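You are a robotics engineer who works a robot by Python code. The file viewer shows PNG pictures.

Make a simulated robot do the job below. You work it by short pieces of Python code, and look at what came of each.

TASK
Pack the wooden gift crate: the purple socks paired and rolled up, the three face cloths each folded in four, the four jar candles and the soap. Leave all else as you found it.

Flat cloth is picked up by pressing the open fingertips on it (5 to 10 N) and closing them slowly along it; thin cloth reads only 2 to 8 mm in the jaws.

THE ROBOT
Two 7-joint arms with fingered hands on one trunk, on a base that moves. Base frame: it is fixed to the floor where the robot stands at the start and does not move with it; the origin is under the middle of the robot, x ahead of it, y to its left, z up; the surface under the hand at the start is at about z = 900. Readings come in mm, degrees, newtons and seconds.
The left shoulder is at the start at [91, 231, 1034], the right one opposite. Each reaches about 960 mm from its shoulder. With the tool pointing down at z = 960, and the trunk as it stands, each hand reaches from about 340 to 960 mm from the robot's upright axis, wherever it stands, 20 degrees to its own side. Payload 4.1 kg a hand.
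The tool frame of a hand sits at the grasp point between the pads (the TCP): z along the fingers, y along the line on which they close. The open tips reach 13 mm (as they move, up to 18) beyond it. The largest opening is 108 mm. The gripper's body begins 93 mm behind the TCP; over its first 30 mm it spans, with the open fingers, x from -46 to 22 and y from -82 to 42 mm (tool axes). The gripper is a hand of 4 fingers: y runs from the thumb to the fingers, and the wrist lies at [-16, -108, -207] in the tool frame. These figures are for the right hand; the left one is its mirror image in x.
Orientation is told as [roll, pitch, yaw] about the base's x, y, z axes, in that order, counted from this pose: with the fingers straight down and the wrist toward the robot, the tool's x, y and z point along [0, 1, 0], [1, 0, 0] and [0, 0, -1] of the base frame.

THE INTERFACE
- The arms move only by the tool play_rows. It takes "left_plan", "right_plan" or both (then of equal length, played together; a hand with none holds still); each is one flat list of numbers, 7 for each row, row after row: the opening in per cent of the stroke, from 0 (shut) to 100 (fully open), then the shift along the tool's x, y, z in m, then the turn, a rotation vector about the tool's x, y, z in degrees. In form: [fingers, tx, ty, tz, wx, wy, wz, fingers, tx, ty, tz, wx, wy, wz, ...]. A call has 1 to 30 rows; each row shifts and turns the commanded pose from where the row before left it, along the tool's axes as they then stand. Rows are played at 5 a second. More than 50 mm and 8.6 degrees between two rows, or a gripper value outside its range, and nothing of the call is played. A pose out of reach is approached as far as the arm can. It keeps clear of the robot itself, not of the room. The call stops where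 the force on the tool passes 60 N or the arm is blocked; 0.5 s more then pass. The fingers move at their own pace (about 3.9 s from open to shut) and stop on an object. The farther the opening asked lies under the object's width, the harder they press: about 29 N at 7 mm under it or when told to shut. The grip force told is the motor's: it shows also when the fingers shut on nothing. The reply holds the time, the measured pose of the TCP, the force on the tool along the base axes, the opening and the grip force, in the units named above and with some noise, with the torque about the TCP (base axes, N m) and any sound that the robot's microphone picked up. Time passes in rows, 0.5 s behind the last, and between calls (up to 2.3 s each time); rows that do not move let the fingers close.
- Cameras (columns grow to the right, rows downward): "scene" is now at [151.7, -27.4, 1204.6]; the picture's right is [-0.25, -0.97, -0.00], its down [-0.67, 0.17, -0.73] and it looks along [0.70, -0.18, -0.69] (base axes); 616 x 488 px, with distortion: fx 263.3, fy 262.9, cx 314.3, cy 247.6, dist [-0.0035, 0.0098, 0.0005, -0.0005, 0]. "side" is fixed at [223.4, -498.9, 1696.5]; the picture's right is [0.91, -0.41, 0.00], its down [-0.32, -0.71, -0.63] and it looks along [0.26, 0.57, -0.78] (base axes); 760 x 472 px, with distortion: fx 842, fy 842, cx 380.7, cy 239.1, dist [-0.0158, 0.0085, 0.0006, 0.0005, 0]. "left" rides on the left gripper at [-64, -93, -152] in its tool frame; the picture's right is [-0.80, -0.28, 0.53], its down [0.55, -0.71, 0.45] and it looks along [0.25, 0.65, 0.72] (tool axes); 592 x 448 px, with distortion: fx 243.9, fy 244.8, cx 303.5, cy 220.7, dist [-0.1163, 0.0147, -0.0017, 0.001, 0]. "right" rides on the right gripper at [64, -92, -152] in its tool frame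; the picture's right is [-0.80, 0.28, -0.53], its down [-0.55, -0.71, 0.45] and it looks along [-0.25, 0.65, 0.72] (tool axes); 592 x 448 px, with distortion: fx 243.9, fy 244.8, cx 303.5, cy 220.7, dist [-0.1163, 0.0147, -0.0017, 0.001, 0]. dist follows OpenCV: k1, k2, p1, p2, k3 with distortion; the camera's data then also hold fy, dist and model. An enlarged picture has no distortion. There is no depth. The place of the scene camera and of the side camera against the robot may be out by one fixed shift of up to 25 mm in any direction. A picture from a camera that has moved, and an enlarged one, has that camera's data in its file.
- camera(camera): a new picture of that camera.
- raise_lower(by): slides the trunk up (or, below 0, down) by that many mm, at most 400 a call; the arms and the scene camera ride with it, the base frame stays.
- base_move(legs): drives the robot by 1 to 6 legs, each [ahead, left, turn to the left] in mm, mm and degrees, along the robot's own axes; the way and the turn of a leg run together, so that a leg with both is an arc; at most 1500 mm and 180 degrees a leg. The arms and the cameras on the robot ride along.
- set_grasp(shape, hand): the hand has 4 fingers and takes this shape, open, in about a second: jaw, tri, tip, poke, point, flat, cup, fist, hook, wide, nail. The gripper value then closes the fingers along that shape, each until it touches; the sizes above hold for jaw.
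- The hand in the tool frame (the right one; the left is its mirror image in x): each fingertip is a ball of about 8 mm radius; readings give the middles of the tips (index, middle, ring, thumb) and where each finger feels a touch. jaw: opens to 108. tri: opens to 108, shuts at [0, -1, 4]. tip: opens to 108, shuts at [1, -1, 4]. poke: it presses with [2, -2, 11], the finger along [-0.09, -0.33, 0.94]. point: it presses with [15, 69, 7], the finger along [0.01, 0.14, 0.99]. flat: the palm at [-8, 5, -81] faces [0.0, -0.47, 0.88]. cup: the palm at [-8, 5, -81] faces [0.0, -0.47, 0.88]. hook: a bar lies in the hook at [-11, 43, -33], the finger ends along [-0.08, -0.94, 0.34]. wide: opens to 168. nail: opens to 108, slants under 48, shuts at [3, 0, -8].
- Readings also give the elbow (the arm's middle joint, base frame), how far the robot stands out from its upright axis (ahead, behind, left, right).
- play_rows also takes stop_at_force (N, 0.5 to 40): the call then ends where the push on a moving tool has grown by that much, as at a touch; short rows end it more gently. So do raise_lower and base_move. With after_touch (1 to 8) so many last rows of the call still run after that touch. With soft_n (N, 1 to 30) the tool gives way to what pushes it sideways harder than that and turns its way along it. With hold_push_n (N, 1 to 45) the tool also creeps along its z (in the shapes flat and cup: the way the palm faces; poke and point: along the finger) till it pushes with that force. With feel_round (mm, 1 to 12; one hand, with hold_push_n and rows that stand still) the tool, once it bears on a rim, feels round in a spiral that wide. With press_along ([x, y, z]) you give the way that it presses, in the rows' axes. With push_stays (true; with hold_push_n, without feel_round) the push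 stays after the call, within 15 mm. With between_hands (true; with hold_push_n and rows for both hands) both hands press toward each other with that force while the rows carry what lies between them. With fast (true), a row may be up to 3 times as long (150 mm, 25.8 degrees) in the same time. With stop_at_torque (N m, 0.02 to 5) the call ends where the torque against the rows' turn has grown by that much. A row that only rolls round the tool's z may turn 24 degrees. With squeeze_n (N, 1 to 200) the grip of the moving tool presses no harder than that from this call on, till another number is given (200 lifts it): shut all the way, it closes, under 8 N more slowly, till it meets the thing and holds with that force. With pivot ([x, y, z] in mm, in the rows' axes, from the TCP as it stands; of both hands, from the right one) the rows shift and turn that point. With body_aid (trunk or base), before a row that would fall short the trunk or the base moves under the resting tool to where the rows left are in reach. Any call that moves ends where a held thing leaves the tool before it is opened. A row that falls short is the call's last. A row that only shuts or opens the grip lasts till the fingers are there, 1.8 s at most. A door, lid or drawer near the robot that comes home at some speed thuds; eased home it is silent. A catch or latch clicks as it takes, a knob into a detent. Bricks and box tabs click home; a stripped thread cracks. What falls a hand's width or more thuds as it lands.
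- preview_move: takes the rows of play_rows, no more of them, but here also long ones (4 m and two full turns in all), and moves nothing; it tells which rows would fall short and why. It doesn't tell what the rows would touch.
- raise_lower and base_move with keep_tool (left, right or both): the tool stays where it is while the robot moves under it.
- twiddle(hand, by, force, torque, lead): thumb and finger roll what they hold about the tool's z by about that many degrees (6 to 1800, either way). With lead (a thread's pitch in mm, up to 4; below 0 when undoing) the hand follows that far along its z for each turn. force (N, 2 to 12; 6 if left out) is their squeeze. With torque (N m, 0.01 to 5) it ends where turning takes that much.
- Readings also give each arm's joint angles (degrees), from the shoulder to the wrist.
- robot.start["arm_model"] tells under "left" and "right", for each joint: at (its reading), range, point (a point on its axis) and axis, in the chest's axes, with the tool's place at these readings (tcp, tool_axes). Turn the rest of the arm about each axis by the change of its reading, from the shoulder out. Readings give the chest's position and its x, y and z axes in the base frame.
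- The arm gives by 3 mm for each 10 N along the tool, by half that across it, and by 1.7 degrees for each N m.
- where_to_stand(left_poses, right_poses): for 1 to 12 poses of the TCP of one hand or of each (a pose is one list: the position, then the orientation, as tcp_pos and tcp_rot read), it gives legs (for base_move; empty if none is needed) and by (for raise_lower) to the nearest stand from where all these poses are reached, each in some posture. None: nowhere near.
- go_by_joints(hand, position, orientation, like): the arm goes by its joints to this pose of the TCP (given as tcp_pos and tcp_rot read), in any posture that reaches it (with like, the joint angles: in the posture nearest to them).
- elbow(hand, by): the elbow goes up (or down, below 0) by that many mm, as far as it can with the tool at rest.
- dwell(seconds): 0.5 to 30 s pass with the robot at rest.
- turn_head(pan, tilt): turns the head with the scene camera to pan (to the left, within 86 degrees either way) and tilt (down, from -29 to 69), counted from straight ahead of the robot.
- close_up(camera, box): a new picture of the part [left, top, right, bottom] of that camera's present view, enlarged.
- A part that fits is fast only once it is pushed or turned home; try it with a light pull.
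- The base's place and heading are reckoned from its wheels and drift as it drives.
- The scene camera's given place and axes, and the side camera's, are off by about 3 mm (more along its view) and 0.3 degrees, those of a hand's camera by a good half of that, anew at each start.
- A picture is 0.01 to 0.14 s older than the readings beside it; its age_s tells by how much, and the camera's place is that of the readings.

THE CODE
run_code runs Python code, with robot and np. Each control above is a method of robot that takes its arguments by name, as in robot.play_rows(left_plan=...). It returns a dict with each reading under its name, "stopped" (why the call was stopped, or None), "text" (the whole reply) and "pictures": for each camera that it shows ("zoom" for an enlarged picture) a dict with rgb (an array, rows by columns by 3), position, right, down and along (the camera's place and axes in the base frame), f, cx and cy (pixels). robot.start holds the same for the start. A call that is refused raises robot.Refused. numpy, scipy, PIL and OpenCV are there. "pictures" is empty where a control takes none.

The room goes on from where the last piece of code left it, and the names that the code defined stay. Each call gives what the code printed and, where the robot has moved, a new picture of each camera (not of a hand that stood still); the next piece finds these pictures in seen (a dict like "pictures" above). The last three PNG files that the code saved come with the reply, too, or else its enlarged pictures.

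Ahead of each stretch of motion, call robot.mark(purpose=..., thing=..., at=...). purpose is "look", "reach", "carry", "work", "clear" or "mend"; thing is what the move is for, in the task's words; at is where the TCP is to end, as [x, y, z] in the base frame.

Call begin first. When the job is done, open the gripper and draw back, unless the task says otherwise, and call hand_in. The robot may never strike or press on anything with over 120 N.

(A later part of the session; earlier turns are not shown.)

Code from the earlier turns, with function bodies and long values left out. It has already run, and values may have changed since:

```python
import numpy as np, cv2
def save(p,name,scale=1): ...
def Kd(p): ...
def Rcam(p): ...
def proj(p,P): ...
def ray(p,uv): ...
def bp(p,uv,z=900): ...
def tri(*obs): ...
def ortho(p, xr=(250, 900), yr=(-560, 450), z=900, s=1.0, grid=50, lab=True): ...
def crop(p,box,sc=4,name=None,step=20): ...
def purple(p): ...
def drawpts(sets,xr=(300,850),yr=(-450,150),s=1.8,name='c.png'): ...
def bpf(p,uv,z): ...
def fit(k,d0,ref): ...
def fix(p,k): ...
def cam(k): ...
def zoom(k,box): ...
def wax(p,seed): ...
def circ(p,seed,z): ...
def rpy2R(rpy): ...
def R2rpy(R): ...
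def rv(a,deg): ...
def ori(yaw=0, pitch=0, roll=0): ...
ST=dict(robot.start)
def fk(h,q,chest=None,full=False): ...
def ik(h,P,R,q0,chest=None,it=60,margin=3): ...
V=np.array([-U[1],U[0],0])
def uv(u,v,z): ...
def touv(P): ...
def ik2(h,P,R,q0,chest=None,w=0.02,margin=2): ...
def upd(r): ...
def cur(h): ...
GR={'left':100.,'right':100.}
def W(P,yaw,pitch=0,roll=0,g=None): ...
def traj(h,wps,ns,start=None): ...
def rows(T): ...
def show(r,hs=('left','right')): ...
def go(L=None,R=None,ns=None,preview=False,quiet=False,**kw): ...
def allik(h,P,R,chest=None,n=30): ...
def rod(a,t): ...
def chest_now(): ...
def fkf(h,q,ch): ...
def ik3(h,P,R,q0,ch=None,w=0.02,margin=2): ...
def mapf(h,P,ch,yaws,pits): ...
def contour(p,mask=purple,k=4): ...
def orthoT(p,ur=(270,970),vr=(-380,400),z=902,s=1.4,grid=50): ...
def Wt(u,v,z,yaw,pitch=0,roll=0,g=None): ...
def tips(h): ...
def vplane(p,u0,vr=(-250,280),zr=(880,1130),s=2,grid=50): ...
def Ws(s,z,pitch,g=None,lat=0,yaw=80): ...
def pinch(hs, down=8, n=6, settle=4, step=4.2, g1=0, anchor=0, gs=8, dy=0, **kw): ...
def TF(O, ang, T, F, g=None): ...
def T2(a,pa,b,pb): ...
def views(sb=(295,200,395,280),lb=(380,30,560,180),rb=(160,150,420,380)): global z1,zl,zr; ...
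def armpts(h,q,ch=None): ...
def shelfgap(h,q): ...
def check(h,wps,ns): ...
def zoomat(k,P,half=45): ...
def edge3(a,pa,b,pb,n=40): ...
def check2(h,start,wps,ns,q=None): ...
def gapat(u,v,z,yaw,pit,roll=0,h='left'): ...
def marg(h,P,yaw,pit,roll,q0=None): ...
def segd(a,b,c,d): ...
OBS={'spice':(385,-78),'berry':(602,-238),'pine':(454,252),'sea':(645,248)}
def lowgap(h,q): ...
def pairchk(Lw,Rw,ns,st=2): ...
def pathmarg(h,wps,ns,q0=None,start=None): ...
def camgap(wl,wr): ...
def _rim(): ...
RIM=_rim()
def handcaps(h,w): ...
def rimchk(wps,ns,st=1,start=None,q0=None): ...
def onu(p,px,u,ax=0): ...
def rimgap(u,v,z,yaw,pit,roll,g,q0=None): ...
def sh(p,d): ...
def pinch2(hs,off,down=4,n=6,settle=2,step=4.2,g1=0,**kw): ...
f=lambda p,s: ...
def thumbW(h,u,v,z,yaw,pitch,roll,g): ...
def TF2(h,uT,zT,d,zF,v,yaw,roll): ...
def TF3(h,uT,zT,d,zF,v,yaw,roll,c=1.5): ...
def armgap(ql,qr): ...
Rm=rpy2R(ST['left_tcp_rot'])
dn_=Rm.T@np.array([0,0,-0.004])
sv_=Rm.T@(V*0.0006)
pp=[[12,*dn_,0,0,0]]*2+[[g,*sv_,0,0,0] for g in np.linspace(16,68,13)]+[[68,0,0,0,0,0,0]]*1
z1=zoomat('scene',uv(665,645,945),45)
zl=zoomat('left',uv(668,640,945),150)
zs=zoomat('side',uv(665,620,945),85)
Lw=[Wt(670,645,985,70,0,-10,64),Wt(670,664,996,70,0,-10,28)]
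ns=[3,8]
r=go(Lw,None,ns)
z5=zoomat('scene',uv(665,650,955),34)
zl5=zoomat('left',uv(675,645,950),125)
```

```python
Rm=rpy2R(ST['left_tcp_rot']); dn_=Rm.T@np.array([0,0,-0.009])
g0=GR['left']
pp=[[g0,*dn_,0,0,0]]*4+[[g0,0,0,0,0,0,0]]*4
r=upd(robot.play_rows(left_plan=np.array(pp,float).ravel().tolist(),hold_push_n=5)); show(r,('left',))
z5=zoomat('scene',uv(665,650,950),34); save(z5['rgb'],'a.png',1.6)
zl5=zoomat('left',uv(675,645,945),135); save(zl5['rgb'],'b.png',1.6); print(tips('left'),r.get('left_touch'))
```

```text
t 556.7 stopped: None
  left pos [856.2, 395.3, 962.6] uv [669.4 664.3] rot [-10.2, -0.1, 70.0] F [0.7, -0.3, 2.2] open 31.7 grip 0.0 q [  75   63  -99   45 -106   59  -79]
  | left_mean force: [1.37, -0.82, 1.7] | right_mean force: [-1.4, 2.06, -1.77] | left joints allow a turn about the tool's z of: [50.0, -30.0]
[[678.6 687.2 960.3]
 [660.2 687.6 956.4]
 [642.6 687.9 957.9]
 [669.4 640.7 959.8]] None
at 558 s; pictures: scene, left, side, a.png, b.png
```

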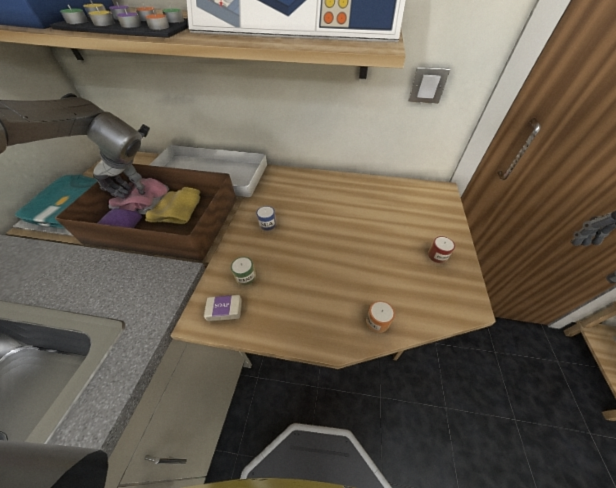

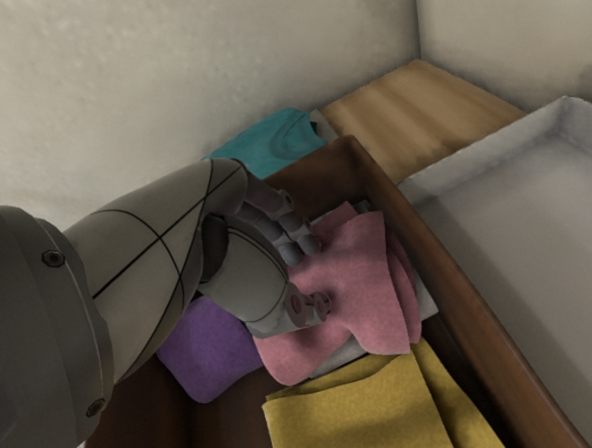

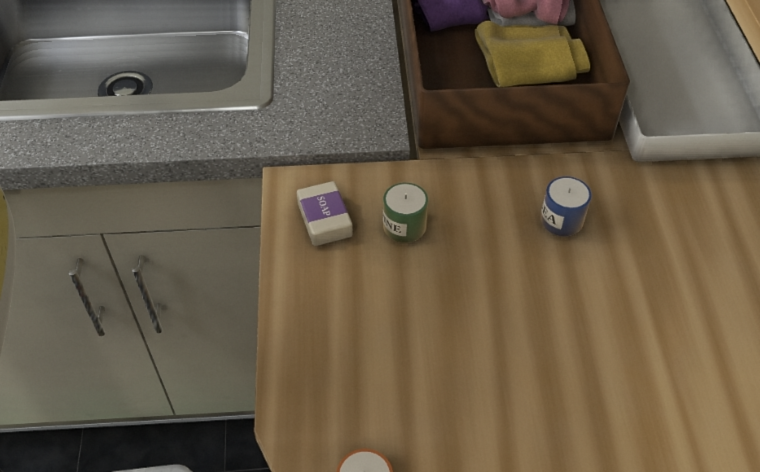

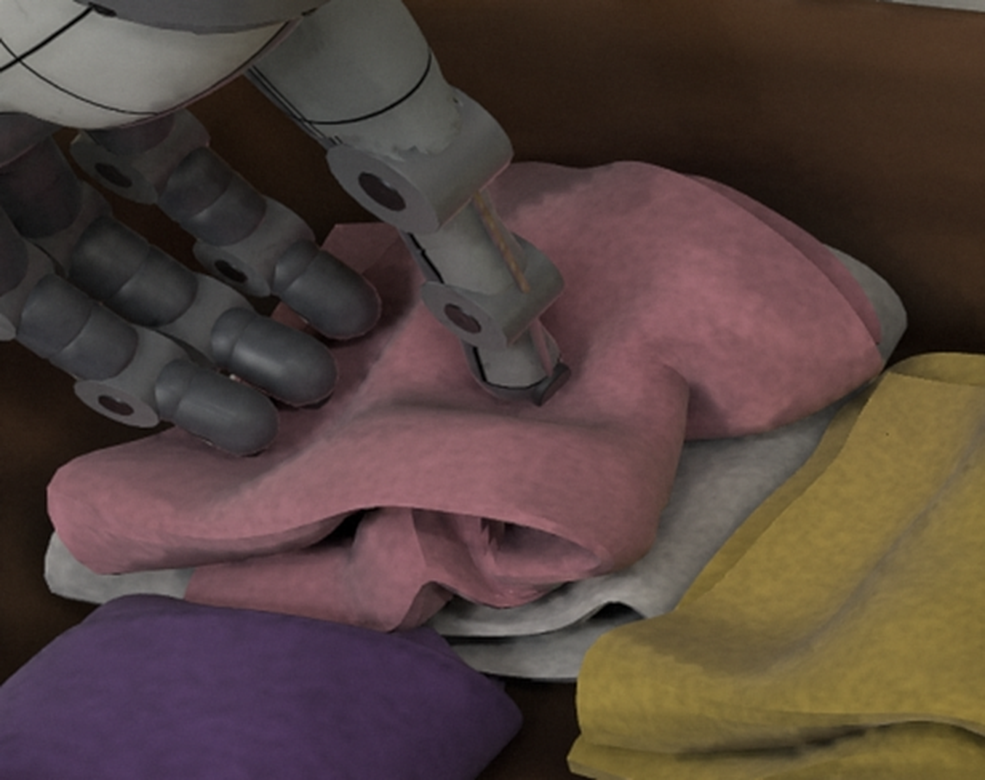

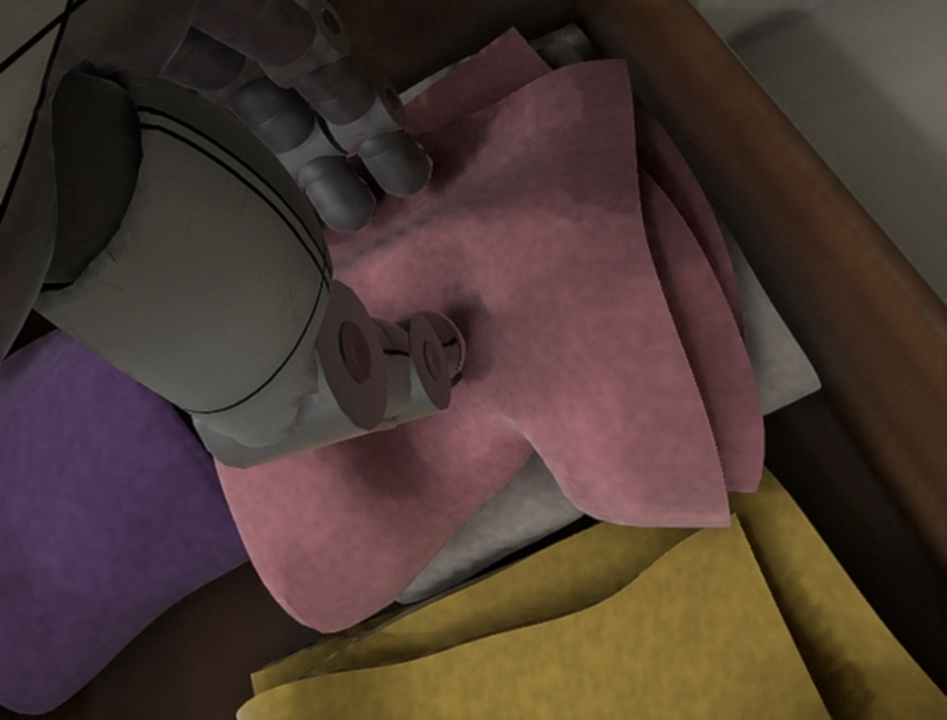

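```python
def TFr(u,T,F,roll):
    w=TF((u,0),90,T,F); w[5]=roll; return w
Lw=[TFr(669.4,(640,958),(688,952),-10),TFr(669.4,(618,953),(689,951),-10),TFr(669.4,(594,949),(689,951),-10)]
for w in Lw: print(touv(w[:3]),w[3:])
ns=[2,6,6]
rimchk(Lw,ns,st=2)
r=go(Lw,None,ns,hold_push_n=5)
z5=zoomat('scene',uv(665,645,950),36); save(z5['rgb'],'a.png',1.6)
zl5=zoomat('left',uv(675,640,945),150); save(zl5['rgb'],'b.png',1.6); print(tips('left'),r.get('left_touch'))
```

```text
[669.4 664.4 958.3] [ 70.   -6.1 -10.   29.8]
[669.4 653.5 955.3] [ 70.   -0.6 -10.   51. ]
[669.4 641.4 953.3] [ 70.    2.2 -10.   73.4]
rim gap [24, 19, 20, 24, 27, 30, 33, 35]
t 561.4 stopped: None
  left pos [848.3, 373.7, 949.5] uv [669.3 641.3] rot [-10.1, -1.9, 70.1] F [0.8, 0.9, 1.6] open 82.8 grip 0.0 q [  75   61 -101   48 -110   61  -72]
  | left joints allow a turn about the tool's z of: [60.0, -30.0]
[[678.5 689.2 948.9]
 [659.8 691.3 944.4]
 [642.3 690.8 945.3]
 [665.  594.7 944.1]] None
at 561 s; pictures: scene, left, side, a.png, b.png
```

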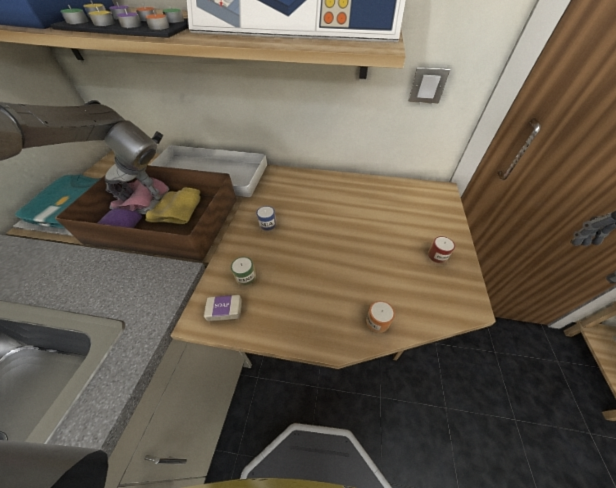

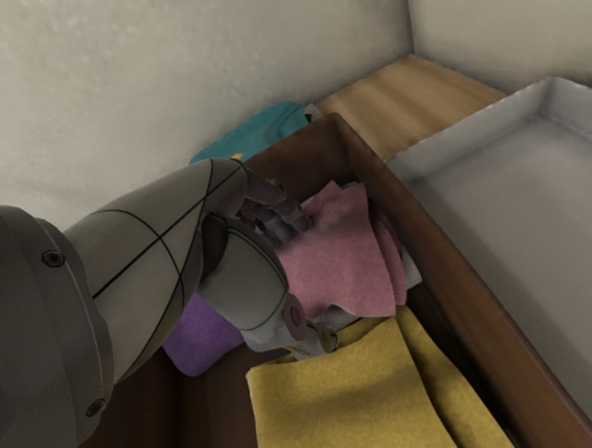

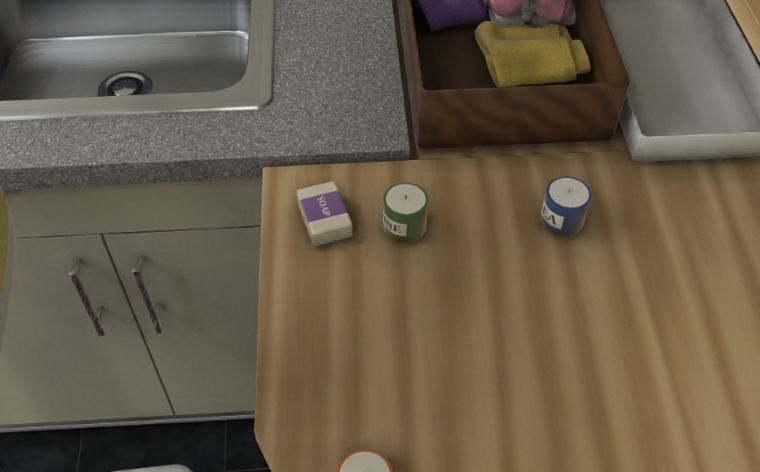

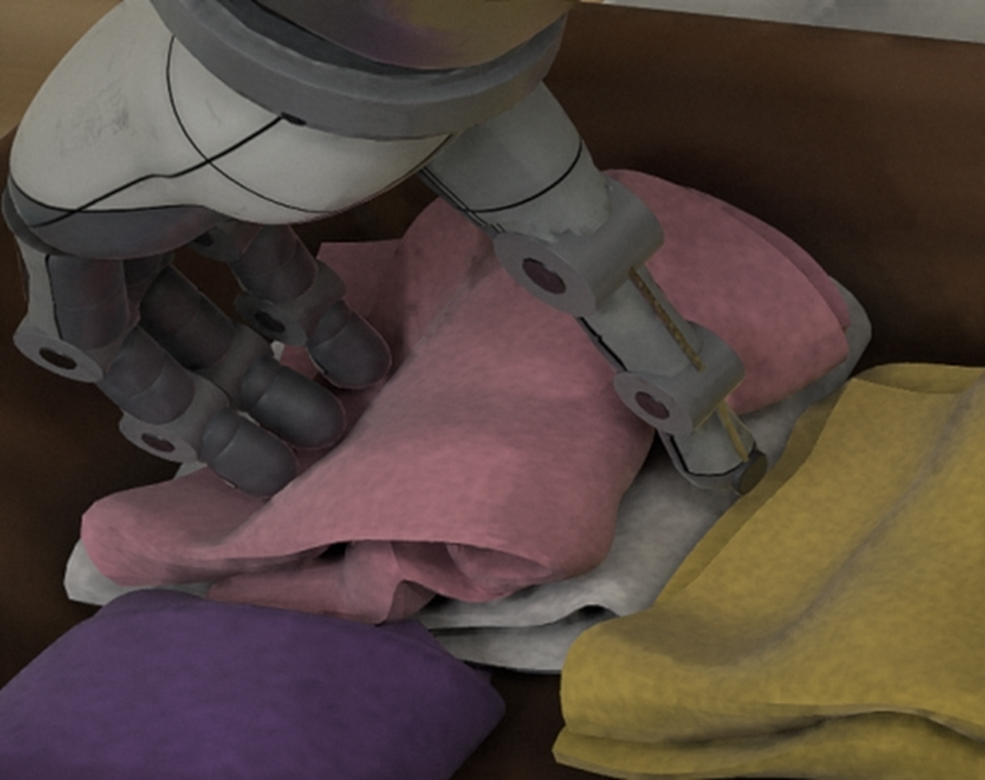

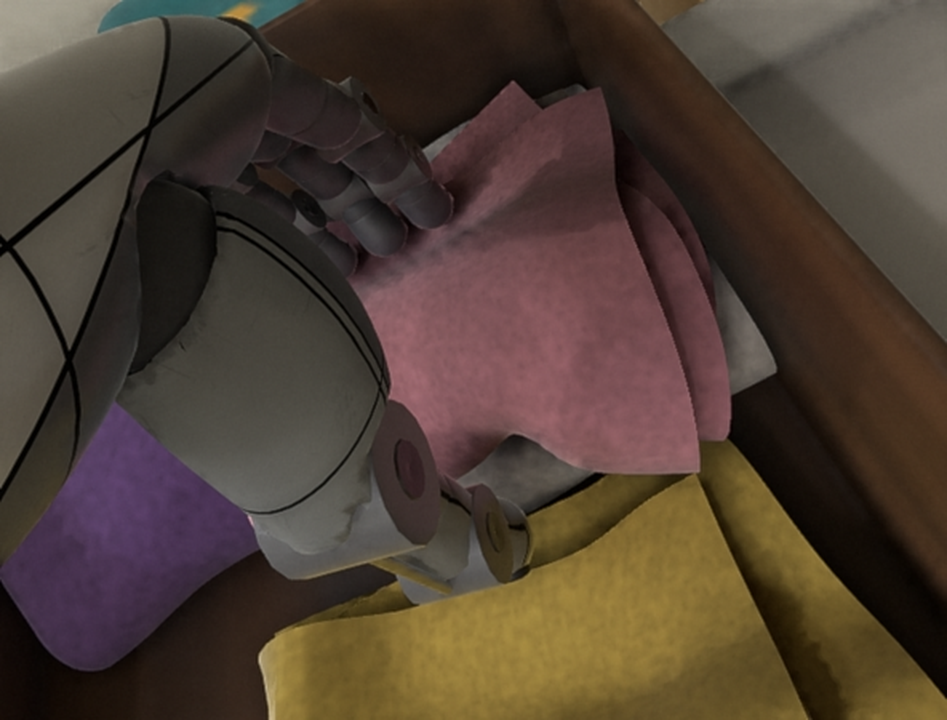

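```python
Lw=[Wt(667,638,990,70,0,-11,70),Wt(635,590,1030,68,0,-12,66),Wt(605,520,1052,62,0,-11,62)]
ns=[3,4,4]
check('left',Lw,ns); rimchk(Lw,ns,st=2)
robot.mark(purpose='clear',thing='pink face cloth (folded in four)',at=uv(605,520,1052).tolist())
r=go(Lw,None,ns)
z5=zoomat('scene',uv(660,620,940),48); save(z5['rgb'],'a.png',1.7)
zl5=zoomat('left',uv(665,620,940),130); save(zl5['rgb'],'b.png',1.7)
```

```text
left shelf/wall gap [63, 44, 29, 32, 42, 55, 58]
rim gap [34, 37, 53, 83, 103, 95]
t 564.3 stopped: None
  left pos [746.3, 281.4, 1051.2] uv [605.  519.7] rot [-11.0, -0.3, 62.0] F [1.2, 0.2, 0.1] open 68.2 grip 0.0 q [  88   76 -100   88 -115   75  -59]
  | left joints allow a turn about the tool's z of: [70.0, -260.0]
at 564 s; pictures: scene, left, side, a.png, b.png
```

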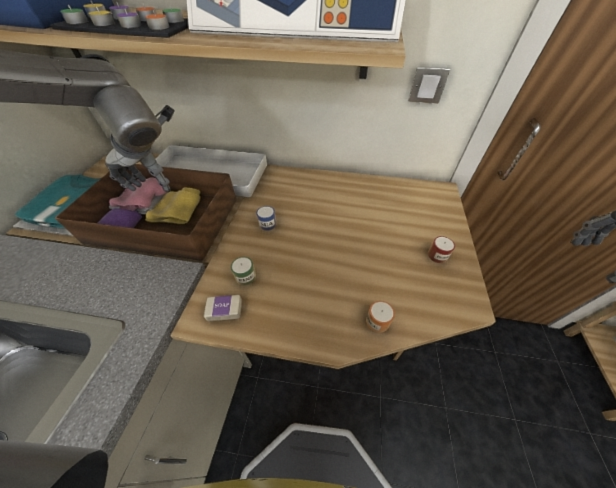

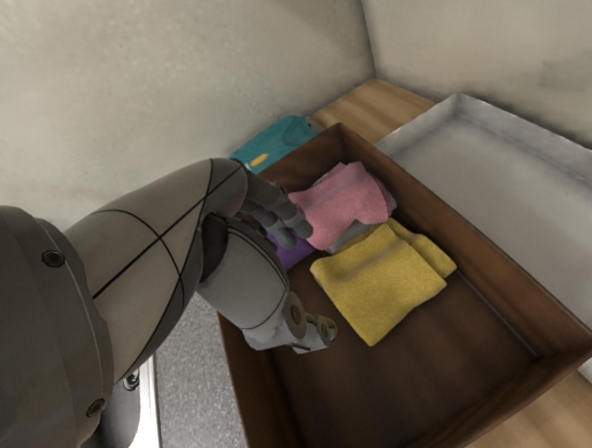

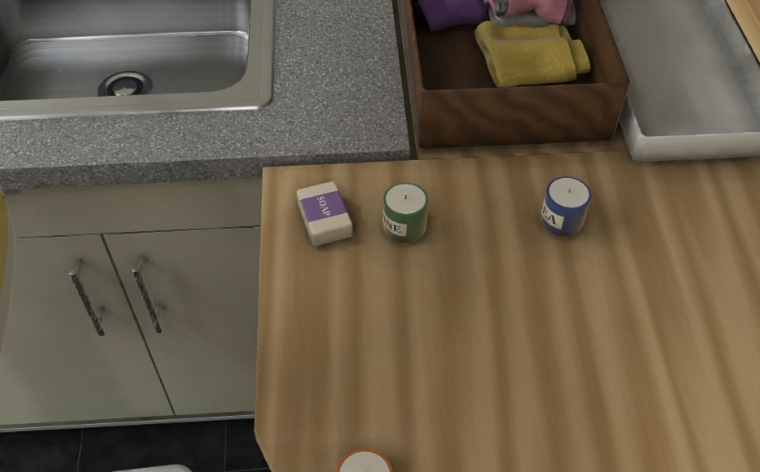

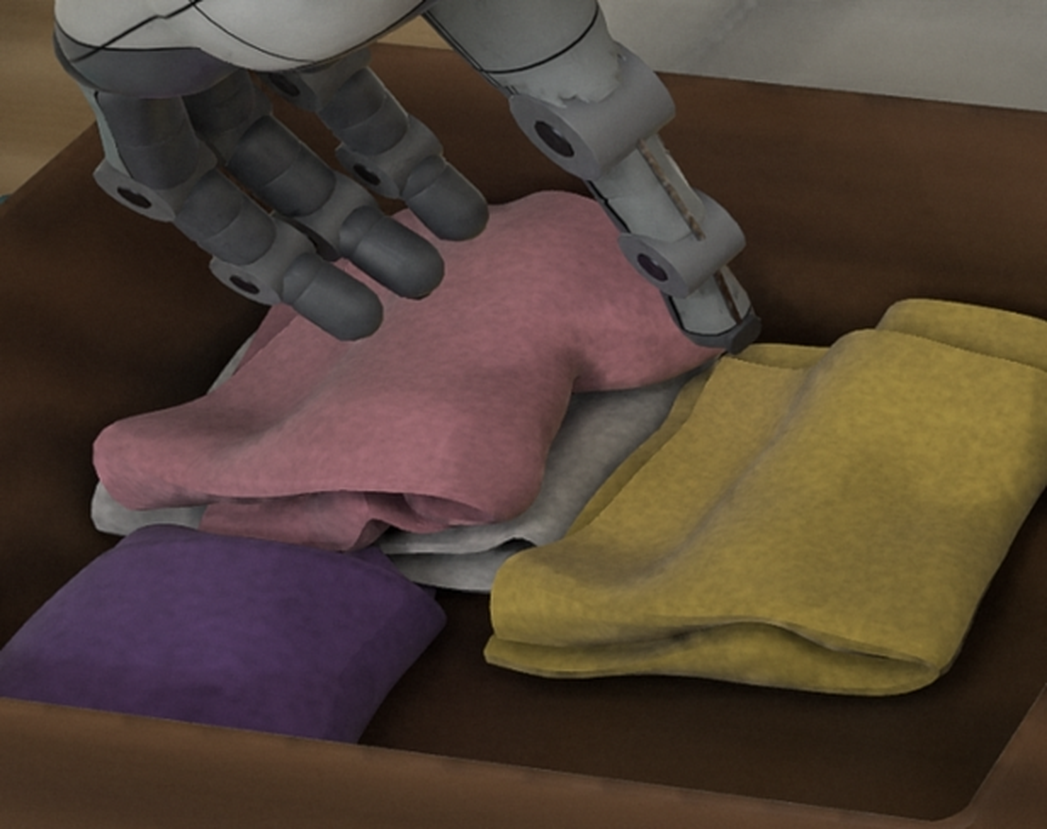

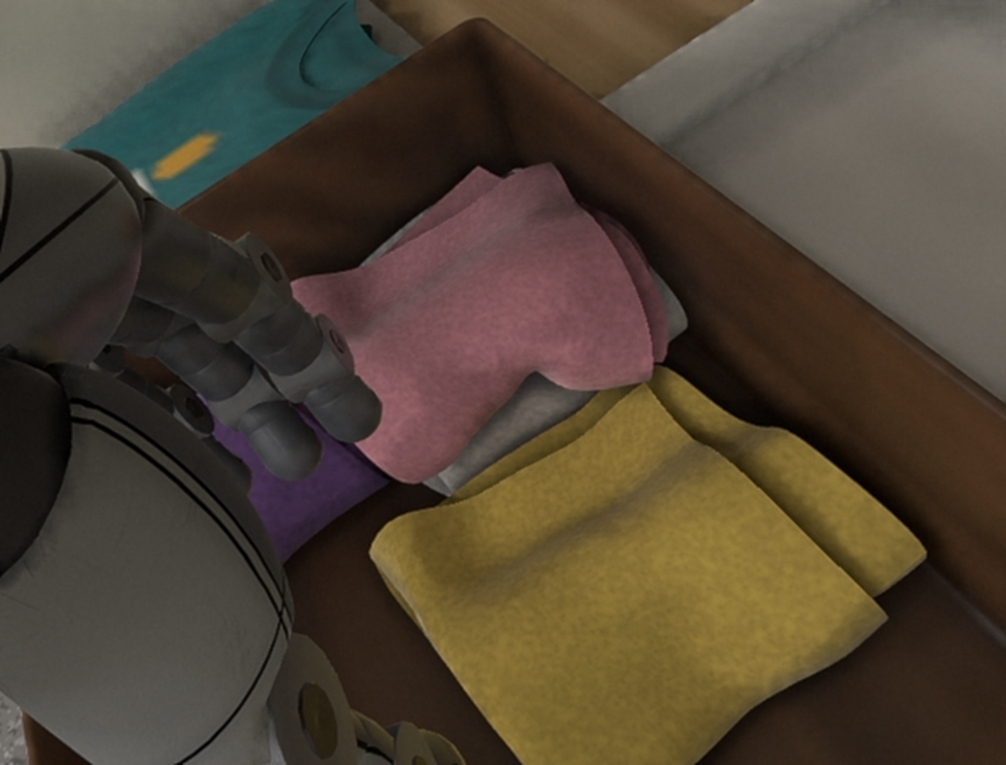

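```python
A=lambda p: f(p,1.7)
print('near-left top loop',T2(z5,A((100,440)),zl5,A((293,283))))
print('waist',T2(z5,A((577,385)),zl5,A((538,373))))
print('near right',T2(z5,A((520,505)),zl5,A((410,480))))
print('far arch',T2(z5,A((560,192)),zl5,A((600,225))))
print('yellow top far-left',T2(z5,A((722,357)),zl5,A((645,385))),'yellow near-left',T2(z5,A((500,565)),zl5,A((378,535))))
pl=cam('left'); ps=cam('scene')
print('yellow right corners',touv(bp(pl,[(372,346),(446,285),(456,267)],915)))
print('floor corner far-right',touv(bp(pl,[(540,357)],906)), 'rim far-left',touv(bp(zl5,A((475,18)),1000)))
save(orthoT(pl,(480,760),(370,750),906,2.6,20),'a.png',1)
zl6=zoomat('left',uv(675,650,955),62); save(zl6['rgb'],'b.png',1.7)
z6=zoomat('scene',uv(625,645,945),22); save(z6['rgb'],'c.png',1.7)
```

```text
near-left top loop ([623.5, 718.7, 950.4], [1.5, 1.5])
waist ([682.3, 617.3, 935.6], [2.8, 2.8])
near right ([620.9, 596.8, 947.2], [0.7, 0.7])
far arch ([729.6, 635.4, 966.3], [2.3, 2.3])
yellow top far-left ([710.9, 592.4, 926.9], [2.7, 2.7]) yellow near-left ([600.1, 588.8, 944.6], [1.4, 1.4])
yellow right corners [[609.9 475.  915. ]
 [717.3 485.  915. ]
 [740.7 494.7 915. ]]
floor corner far-right [[741.9 377.9 906. ]] rim far-left [[ 747.3  735.9 1000. ]]
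at 564 s; pictures: a.png, b.png, c.png
```

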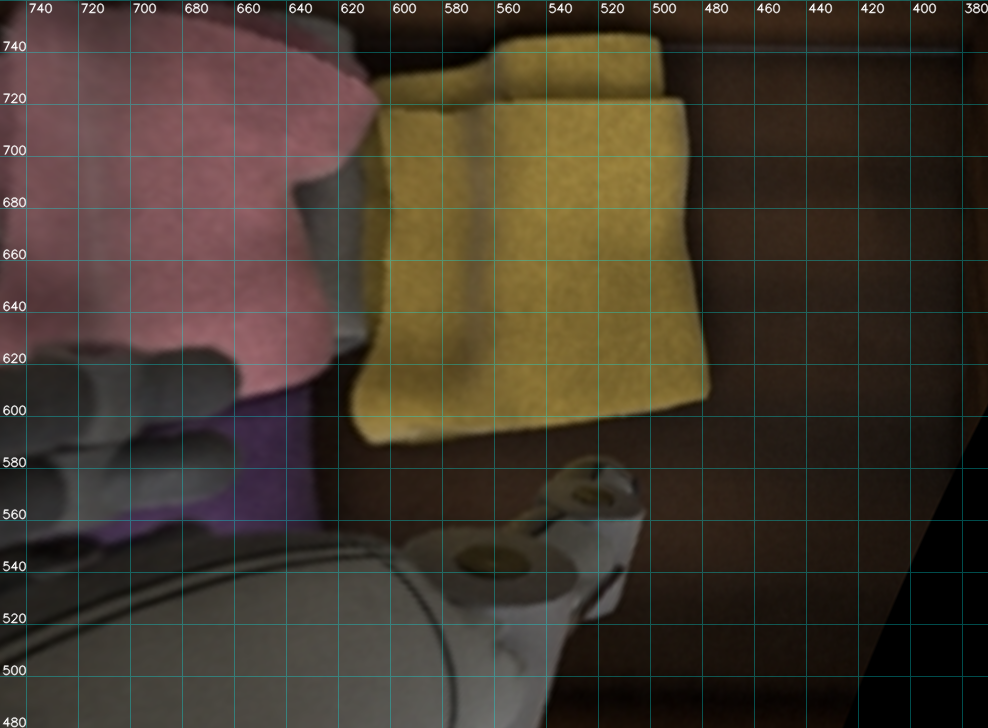

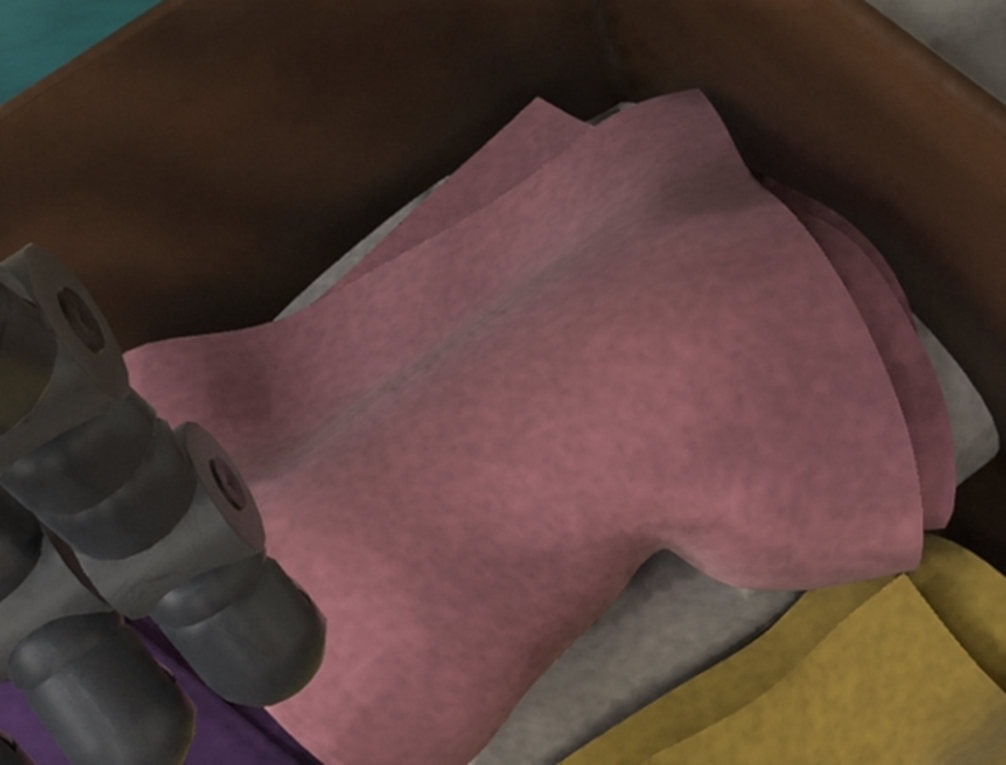

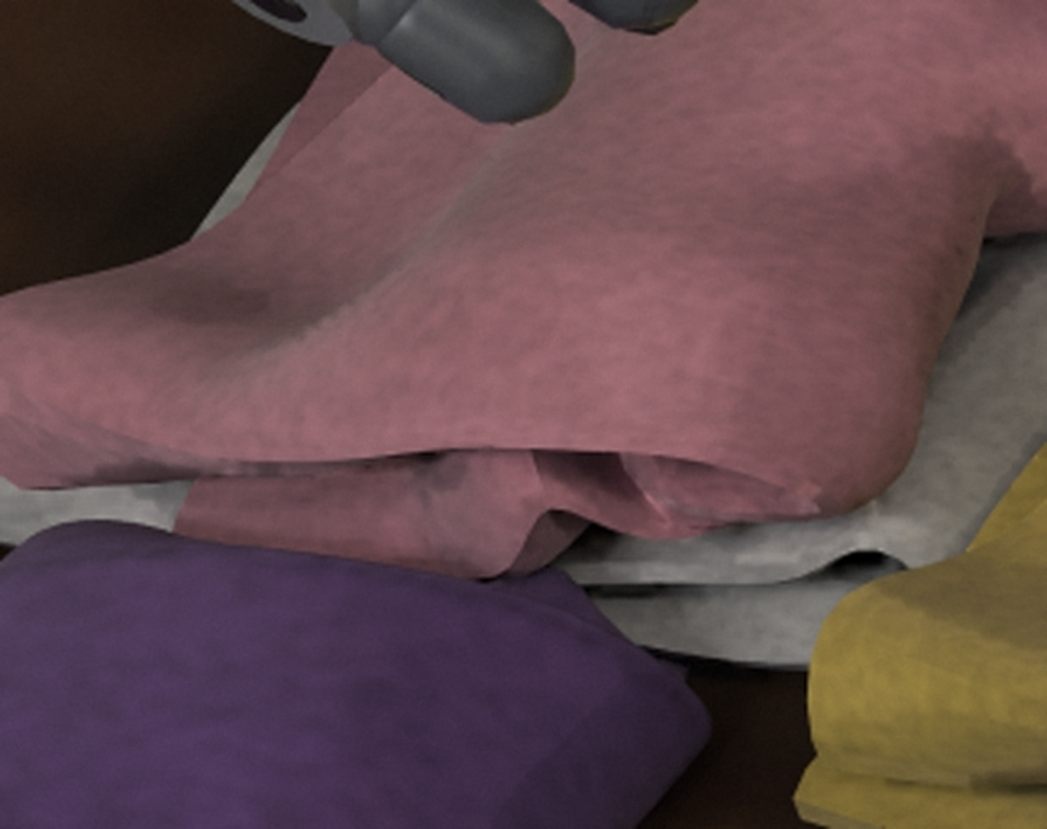

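```python
print(touv(RIM).min(0),touv(RIM).max(0))
zl7=zoomat('left',uv(700,400,940),130); save(zl7['rgb'],'a.png',1.6)
zs7=zoomat('side',uv(620,420,960),150); save(zs7['rgb'],'b.png',1.5)
z7=zoomat('scene',uv(600,430,950),62); save(z7['rgb'],'c.png',1.6)
```

```text
[ 488.  382. 1000.] [ 748.  744. 1000.]
at 564 s; pictures: a.png, b.png, c.png
```

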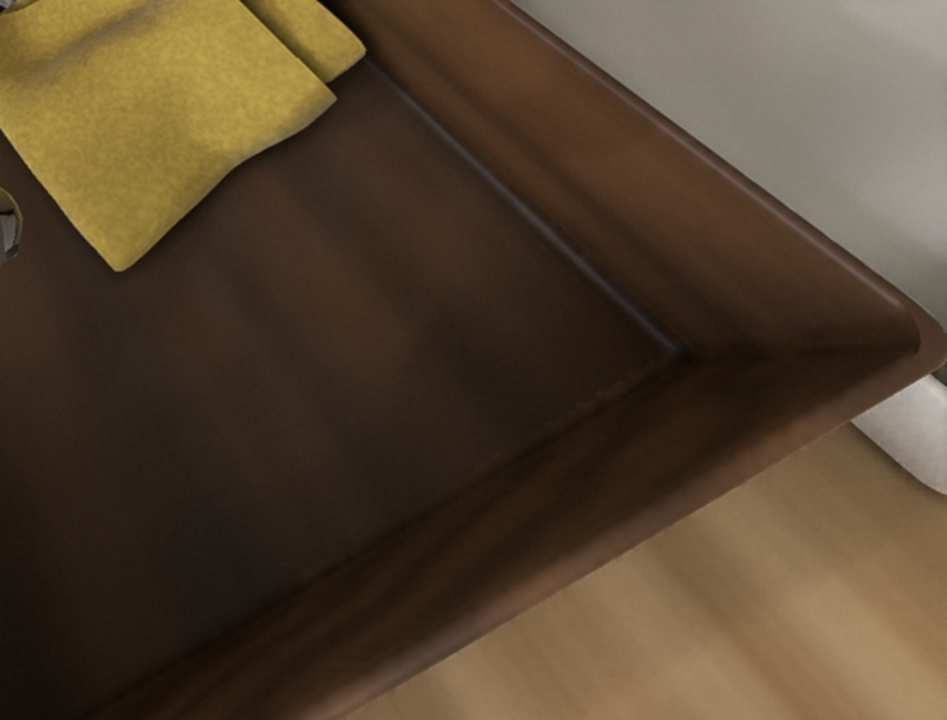

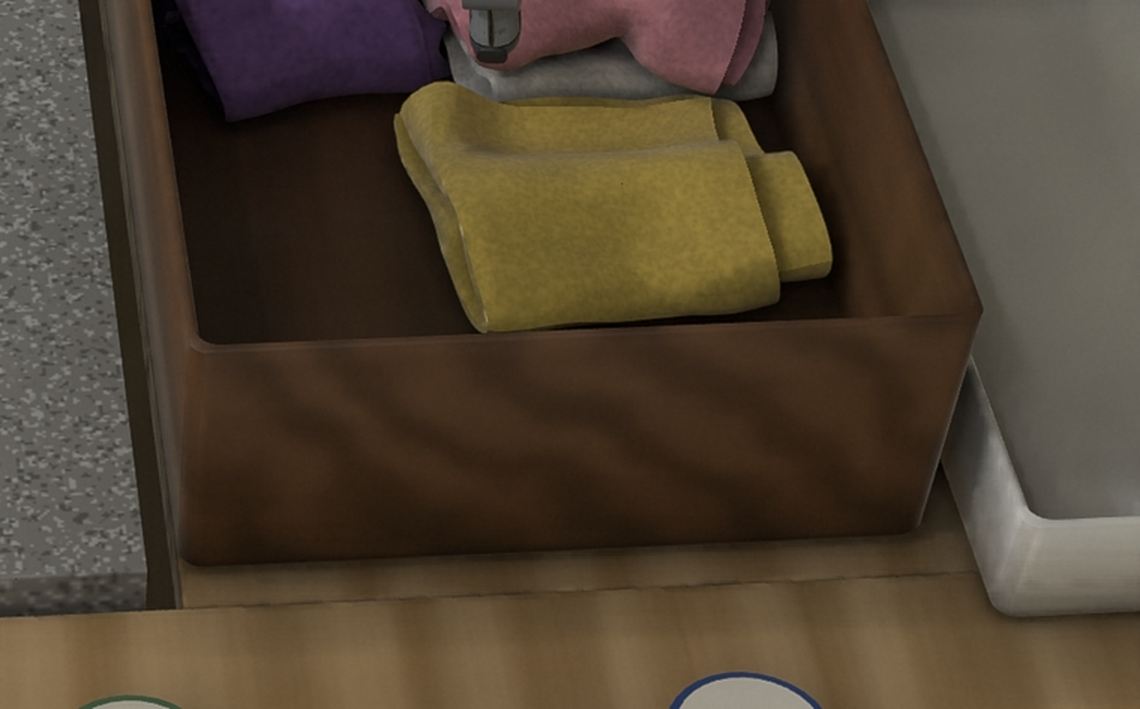

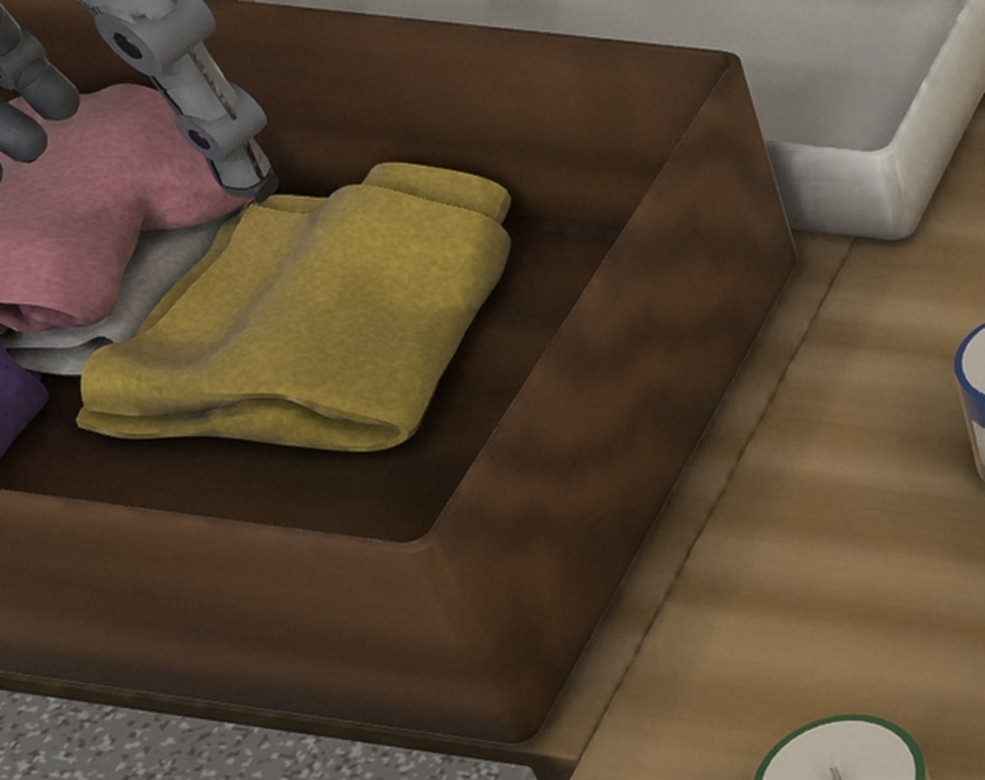

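```python
print('near-right inner rim',T2(zs7,f((203,341),1.5),z7,f((422,539),1.6)))
print('far-right inner rim',T2(zl7,f((920,340),1.6),z7,f((728,56),1.6)))
print('far-right outer rim',T2(zs7,f((982,312),1.5),z7,f((739,56),1.6)))
print('right inner rim line (scene,z=1000)',touv(bp(z7,[f((440,520),1.6),f((560,332),1.6),f((700,105),1.6)],1000)))
print('right inner rim line (side,z=1000)',touv(bp(zs7,[f((260,344),1.5),f((600,329),1.5),f((900,316),1.5)],1000)))
print('near inner rim (scene)',touv(bp(z7,[f((10,492),1.6),f((390,541),1.6)],1000)),'(side)',touv(bp(zs7,[f((196,300),1.5),f((155,20),1.5)],1000)))
print('floor line far (left)',touv(bp(zl7,[f((400,90),1.6),f((675,350),1.6)],906)),'right',touv(bp(zl7,[f((630,382),1.6),f((300,578),1.6),f((110,700),1.6)],906)))
print('yellow right edge',T2(zl7,f((122,270),1.6),zs7,f((485,330),1.5)),T2(zl7,f((336,98),1.6),zs7,f((779,300),1.5)))
CAN={}
for nm,(u,v) in OBS.items():
    out=[]
    for k in ('scene','side'):
        try:
            p_=zoomat(k,uv(u,v,950),30 if k=='scene' else 60); c_=proj(p_,uv(u+10,v+8,952))[0]
            q_=circ(p_,tuple(np.round(c_).astype(int)),952); out.append((k,touv(np.r_[q_[:2],952])[:2].tolist(),q_[2]))
        except Exception as e: out.append((k,str(e)[:40]))
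    print(nm,out)
```

```text
near-right inner rim ([489.7, 385.1, 999.2], [0.6, 0.6])
far-right inner rim ([735.9, 380.0, 1005.0], [1.6, 1.6])
far-right outer rim ([741.7, 380.2, 999.1], [0.5, 0.5])
right inner rim line (scene,z=1000) [[ 497.8  383.4 1000. ]
 [ 584.   382.6 1000. ]
 [ 709.6  383.2 1000. ]]
right inner rim line (side,z=1000) [[ 507.3  380.7 1000. ]
 [ 616.7  379.6 1000. ]
 [ 714.1  378.6 1000. ]]
near inner rim (scene) [[ 488.2  519.6 1000. ]
 [ 487.3  394.4 1000. ]] (side) [[ 489.2  403.3 1000. ]
 [ 490.7  553.7 1000. ]]
floor line far (left) [[742.2 477.4 906. ]
 [740.6 380.8 906. ]] right [[723.9 380.1 906. ]
 [607.7 382.1 906. ]
 [537.9 381.6 906. ]]
yellow right edge ([607.6, 476.2, 916.1], [2.9, 2.9]) ([715.9, 485.2, 916.9], [2.1, 2.1])
spice [('scene', [384.9, -79.8], np.float64(22.9)), ('side', [386.5, -78.4], np.float64(22.1))]
numpy/_core/fromnumeric.py:3860: RuntimeWarning: Mean of empty slice.
  return _methods._mean(a, axis=axis, dtype=dtype,
numpy/_core/_methods.py:144: RuntimeWarning: invalid value encountered in scalar divide
  ret = ret.dtype.type(ret / rcount)
berry [('scene', [602.0, -239.2], np.float64(23.0)), ('side', 'list index out of range')]
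pine [('scene', [454.6, 252.7], np.float64(23.0)), ('side', [455.0, 251.3], np.float64(22.9))]
sea [('scene', [646.2, 248.1], np.float64(23.1)), ('side', [645.0, 246.8], np.float64(22.9))]
at 564 s; pictures: 1031_zoom.png, 1033_zoom.png, 1035_zoom.png
```

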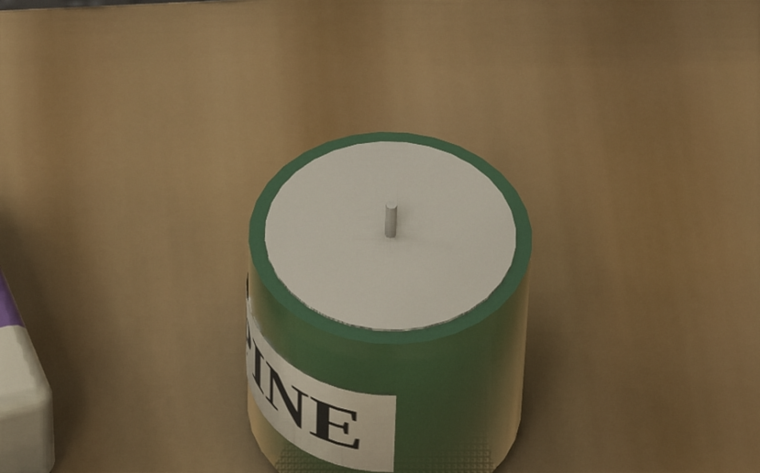

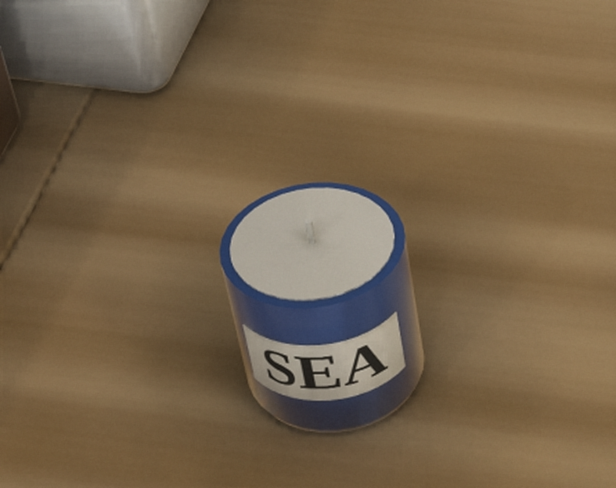

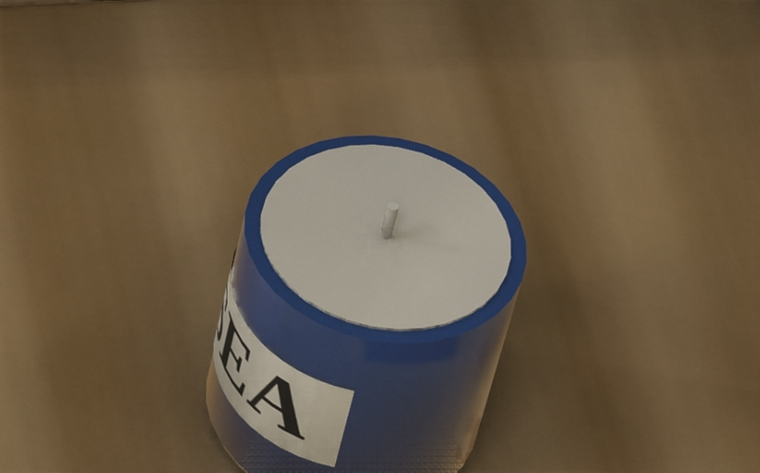

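```python
CAN={'sea':(645.6,247.5),'pine':(454.8,252.0),'spice':(385.7,-79.0),'berry':(602.0,-239.0)}
qn=np.array(ST['left_joint angles'])
for (u,v,rl) in ((709,448,-8),(654,447,-6),(599,447,0),(544,450,0)):
    print((u,v),[(pit,rimgap(u,v,945,70,pit,rl,56,qn)) for pit in (0,-8,-12,-16)])
for nm,yaws in (('sea',(50,70)),('pine',(45,70)),('spice',(20,45,70)),('berry',(-60,-45,-30,-15))):
    u,v=CAN[nm]; print(nm,[(y,gapat(u,v,939,y,-12,-6 if nm in('sea','pine') else 0),gapat(u,v,1000,y,-12,-6 if nm in('sea','pine') else 0)) for y in yaws])
for z in (945,970,1000,1030,1055):
    print(z,[(u,gapat(u,455,z,70,-12,-8)[0]) for u in (570,600,630,660,690,709)])
```

```text
(709, 448) [(0, (39, -14, 51)), (-8, (42, -7, 47)), (-12, (44, -3, 46)), (-16, (45, 1, 47))]
(654, 447) [(0, (36, -15, 59)), (-8, (40, -8, 53)), (-12, (42, -3, 53)), (-16, (44, 1, 55))]
(599, 447) [(0, (32, -15, 71)), (-8, (37, -8, 67)), (-12, (39, -3, 67)), (-16, (41, 1, 69))]
(544, 450) [(0, (31, -12, 102)), (-8, (37, -5, 99)), (-12, (39, 0, 100)), (-16, (42, 4, 102))]
sea [(50, (61, 37), (9, 34)), (70, (60, 32), (2, 29))]
pine [(45, (195, 26), (173, 23)), (70, (178, 26), (152, 26))]
spice [(20, (188, 28), (197, 29)), (45, (192, 28), (205, 30)), (70, (194, 28), (202, 31))]
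berry [(-60, (112, 7), (72, 10)), (-45, (118, 15), (86, 19)), (-30, (128, 13), (101, 17)), (-15, (139, 10), (114, 14))]
945 [(570, 102), (600, 83), (630, 67), (660, 55), (690, 48), (709, 46)]
970 [(570, 87), (600, 66), (630, 47), (660, 32), (690, 23), (709, 21)]
1000 [(570, 74), (600, 50), (630, 27), (660, 8), (690, -4), (709, -8)]
1030 [(570, 67), (600, 41), (630, 15), (660, -8), (690, -29), (709, -38)]
1055 [(570, 66), (600, 40), (630, 14), (660, -11), (690, -36), (709, -51)]
at 564 s; pictures: none, as the robot has not moved
```

```python
for rl in (-14,-18):
  print('roll',rl)
  for z in (945,970,1000,1030,1055):
    print(z,[(u,gapat(u,457,z,70,-10,rl)[0]) for u in (570,600,630,660,690,709)])
  print('sea',[(z,gapat(645.6,247.5,z,70,-10,rl)) for z in (939,970,1000)],[(u,z,gapat(u,260,z,70,-10,rl)) for u,z in ((620,1000),(600,1030),(585,1055))])
  print('rim',[(v,rimgap(709,v,945,70,-10,rl,56,qn)) for v in (452,457,462)])
```

```text
roll -14
945 [(570, 117), (600, 97), (630, 79), (660, 65), (690, 55), (709, 51)]
970 [(570, 104), (600, 81), (630, 61), (660, 44), (690, 31), (709, 26)]
1000 [(570, 92), (600, 67), (630, 43), (660, 22), (690, 5), (709, -1)]
1030 [(570, 85), (600, 58), (630, 32), (660, 7), (690, -15), (709, -27)]
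1055 [(570, 84), (600, 57), (630, 31), (660, 5), (690, -20), (709, -36)]
sea [(939, (71, 31)), (970, (43, 30)), (1000, (19, 29))] [(620, 1000, (37, 29)), (600, 1030, (40, 27)), (585, 1055, (49, 26))]
rim [(452, (47, -1, 51)), (457, (48, 3, 51)), (462, (48, 8, 51))]
roll -18
945 [(570, 129), (600, 108), (630, 89), (660, 73), (690, 61), (709, 56)]
970 [(570, 116), (600, 93), (630, 71), (660, 53), (690, 39), (709, 32)]
1000 [(570, 104), (600, 79), (630, 55), (660, 33), (690, 14), (709, 5)]
1030 [(570, 98), (600, 71), (630, 45), (660, 19), (690, -3), (709, -17)]
1055 [(570, 97), (600, 70), (630, 43), (660, 16), (690, -9), (709, -25)]
sea [(939, (79, 31)), (970, (52, 30)), (1000, (30, 29))] [(620, 1000, (49, 28)), (600, 1030, (53, 27)), (585, 1055, (62, 26))]
rim [(452, (50, -2, 56)), (457, (50, 2, 56)), (462, (50, 7, 56))]
at 564 s; pictures: none, as the robot has not moved
```

```python
u,v=CAN['sea']
Lw=[Wt(592,400,1058,67,-5,-13,66),Wt(600,280,1034,70,-10,-14,68),Wt(622,v+1,995,70,-10,-14,68),Wt(u-3,v,958,70,-10,-14,68),Wt(u,v,941,70,-10,-14,68)]
ns=[4,4,3,3,3]
check('left',Lw,ns); rimchk(Lw,ns,st=2); print(pathmarg('left',Lw,ns))
robot.mark(purpose='reach',thing='jar candle (blue, SEA)',at=uv(u,v,941).tolist())
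r=go(Lw,None,ns); t=tips('left'); print(t, [round(np.hypot(a[0]-u,a[1]-v)-34,1) for a in t])
z1=zoomat('scene',uv(u,v-20,980),42); save(z1['rgb'],'a.png',1.5)
zl=zoomat('left',uv(u,v,940),120); save(zl['rgb'],'b.png',1.3)
```

```text
left shelf/wall gap [58, 58, 55, 48, 40, 35, 43, 55, 67, 69]
rim gap [94, 61, 53, 26, 51, 62, 62, 59, 62]
(29, 37, [86.0, 42.0, -101.0, 78.0, -108.0, 78.0, -29.0])
t 568.7 stopped: None
  left pos [690.7, 12.1, 940.6] uv [644.9 247.6] rot [-13.8, 10.0, 70.0] F [-0.2, -1.7, 1.7] open 74.2 grip 0.0 q [  84   44  -97   79 -110   80  -29]
  | left joints allow a turn about the tool's z of: [220.0, -230.0]
[[654.8 290.6 931.5]
 [638.1 289.7 927.1]
 [618.4 289.5 926.6]
 [640.7 203.3 944.1]] [np.float64(10.1), np.float64(8.9), np.float64(16.0), np.float64(10.5)]
at 569 s; pictures: scene, left, side, a.png, b.png
```

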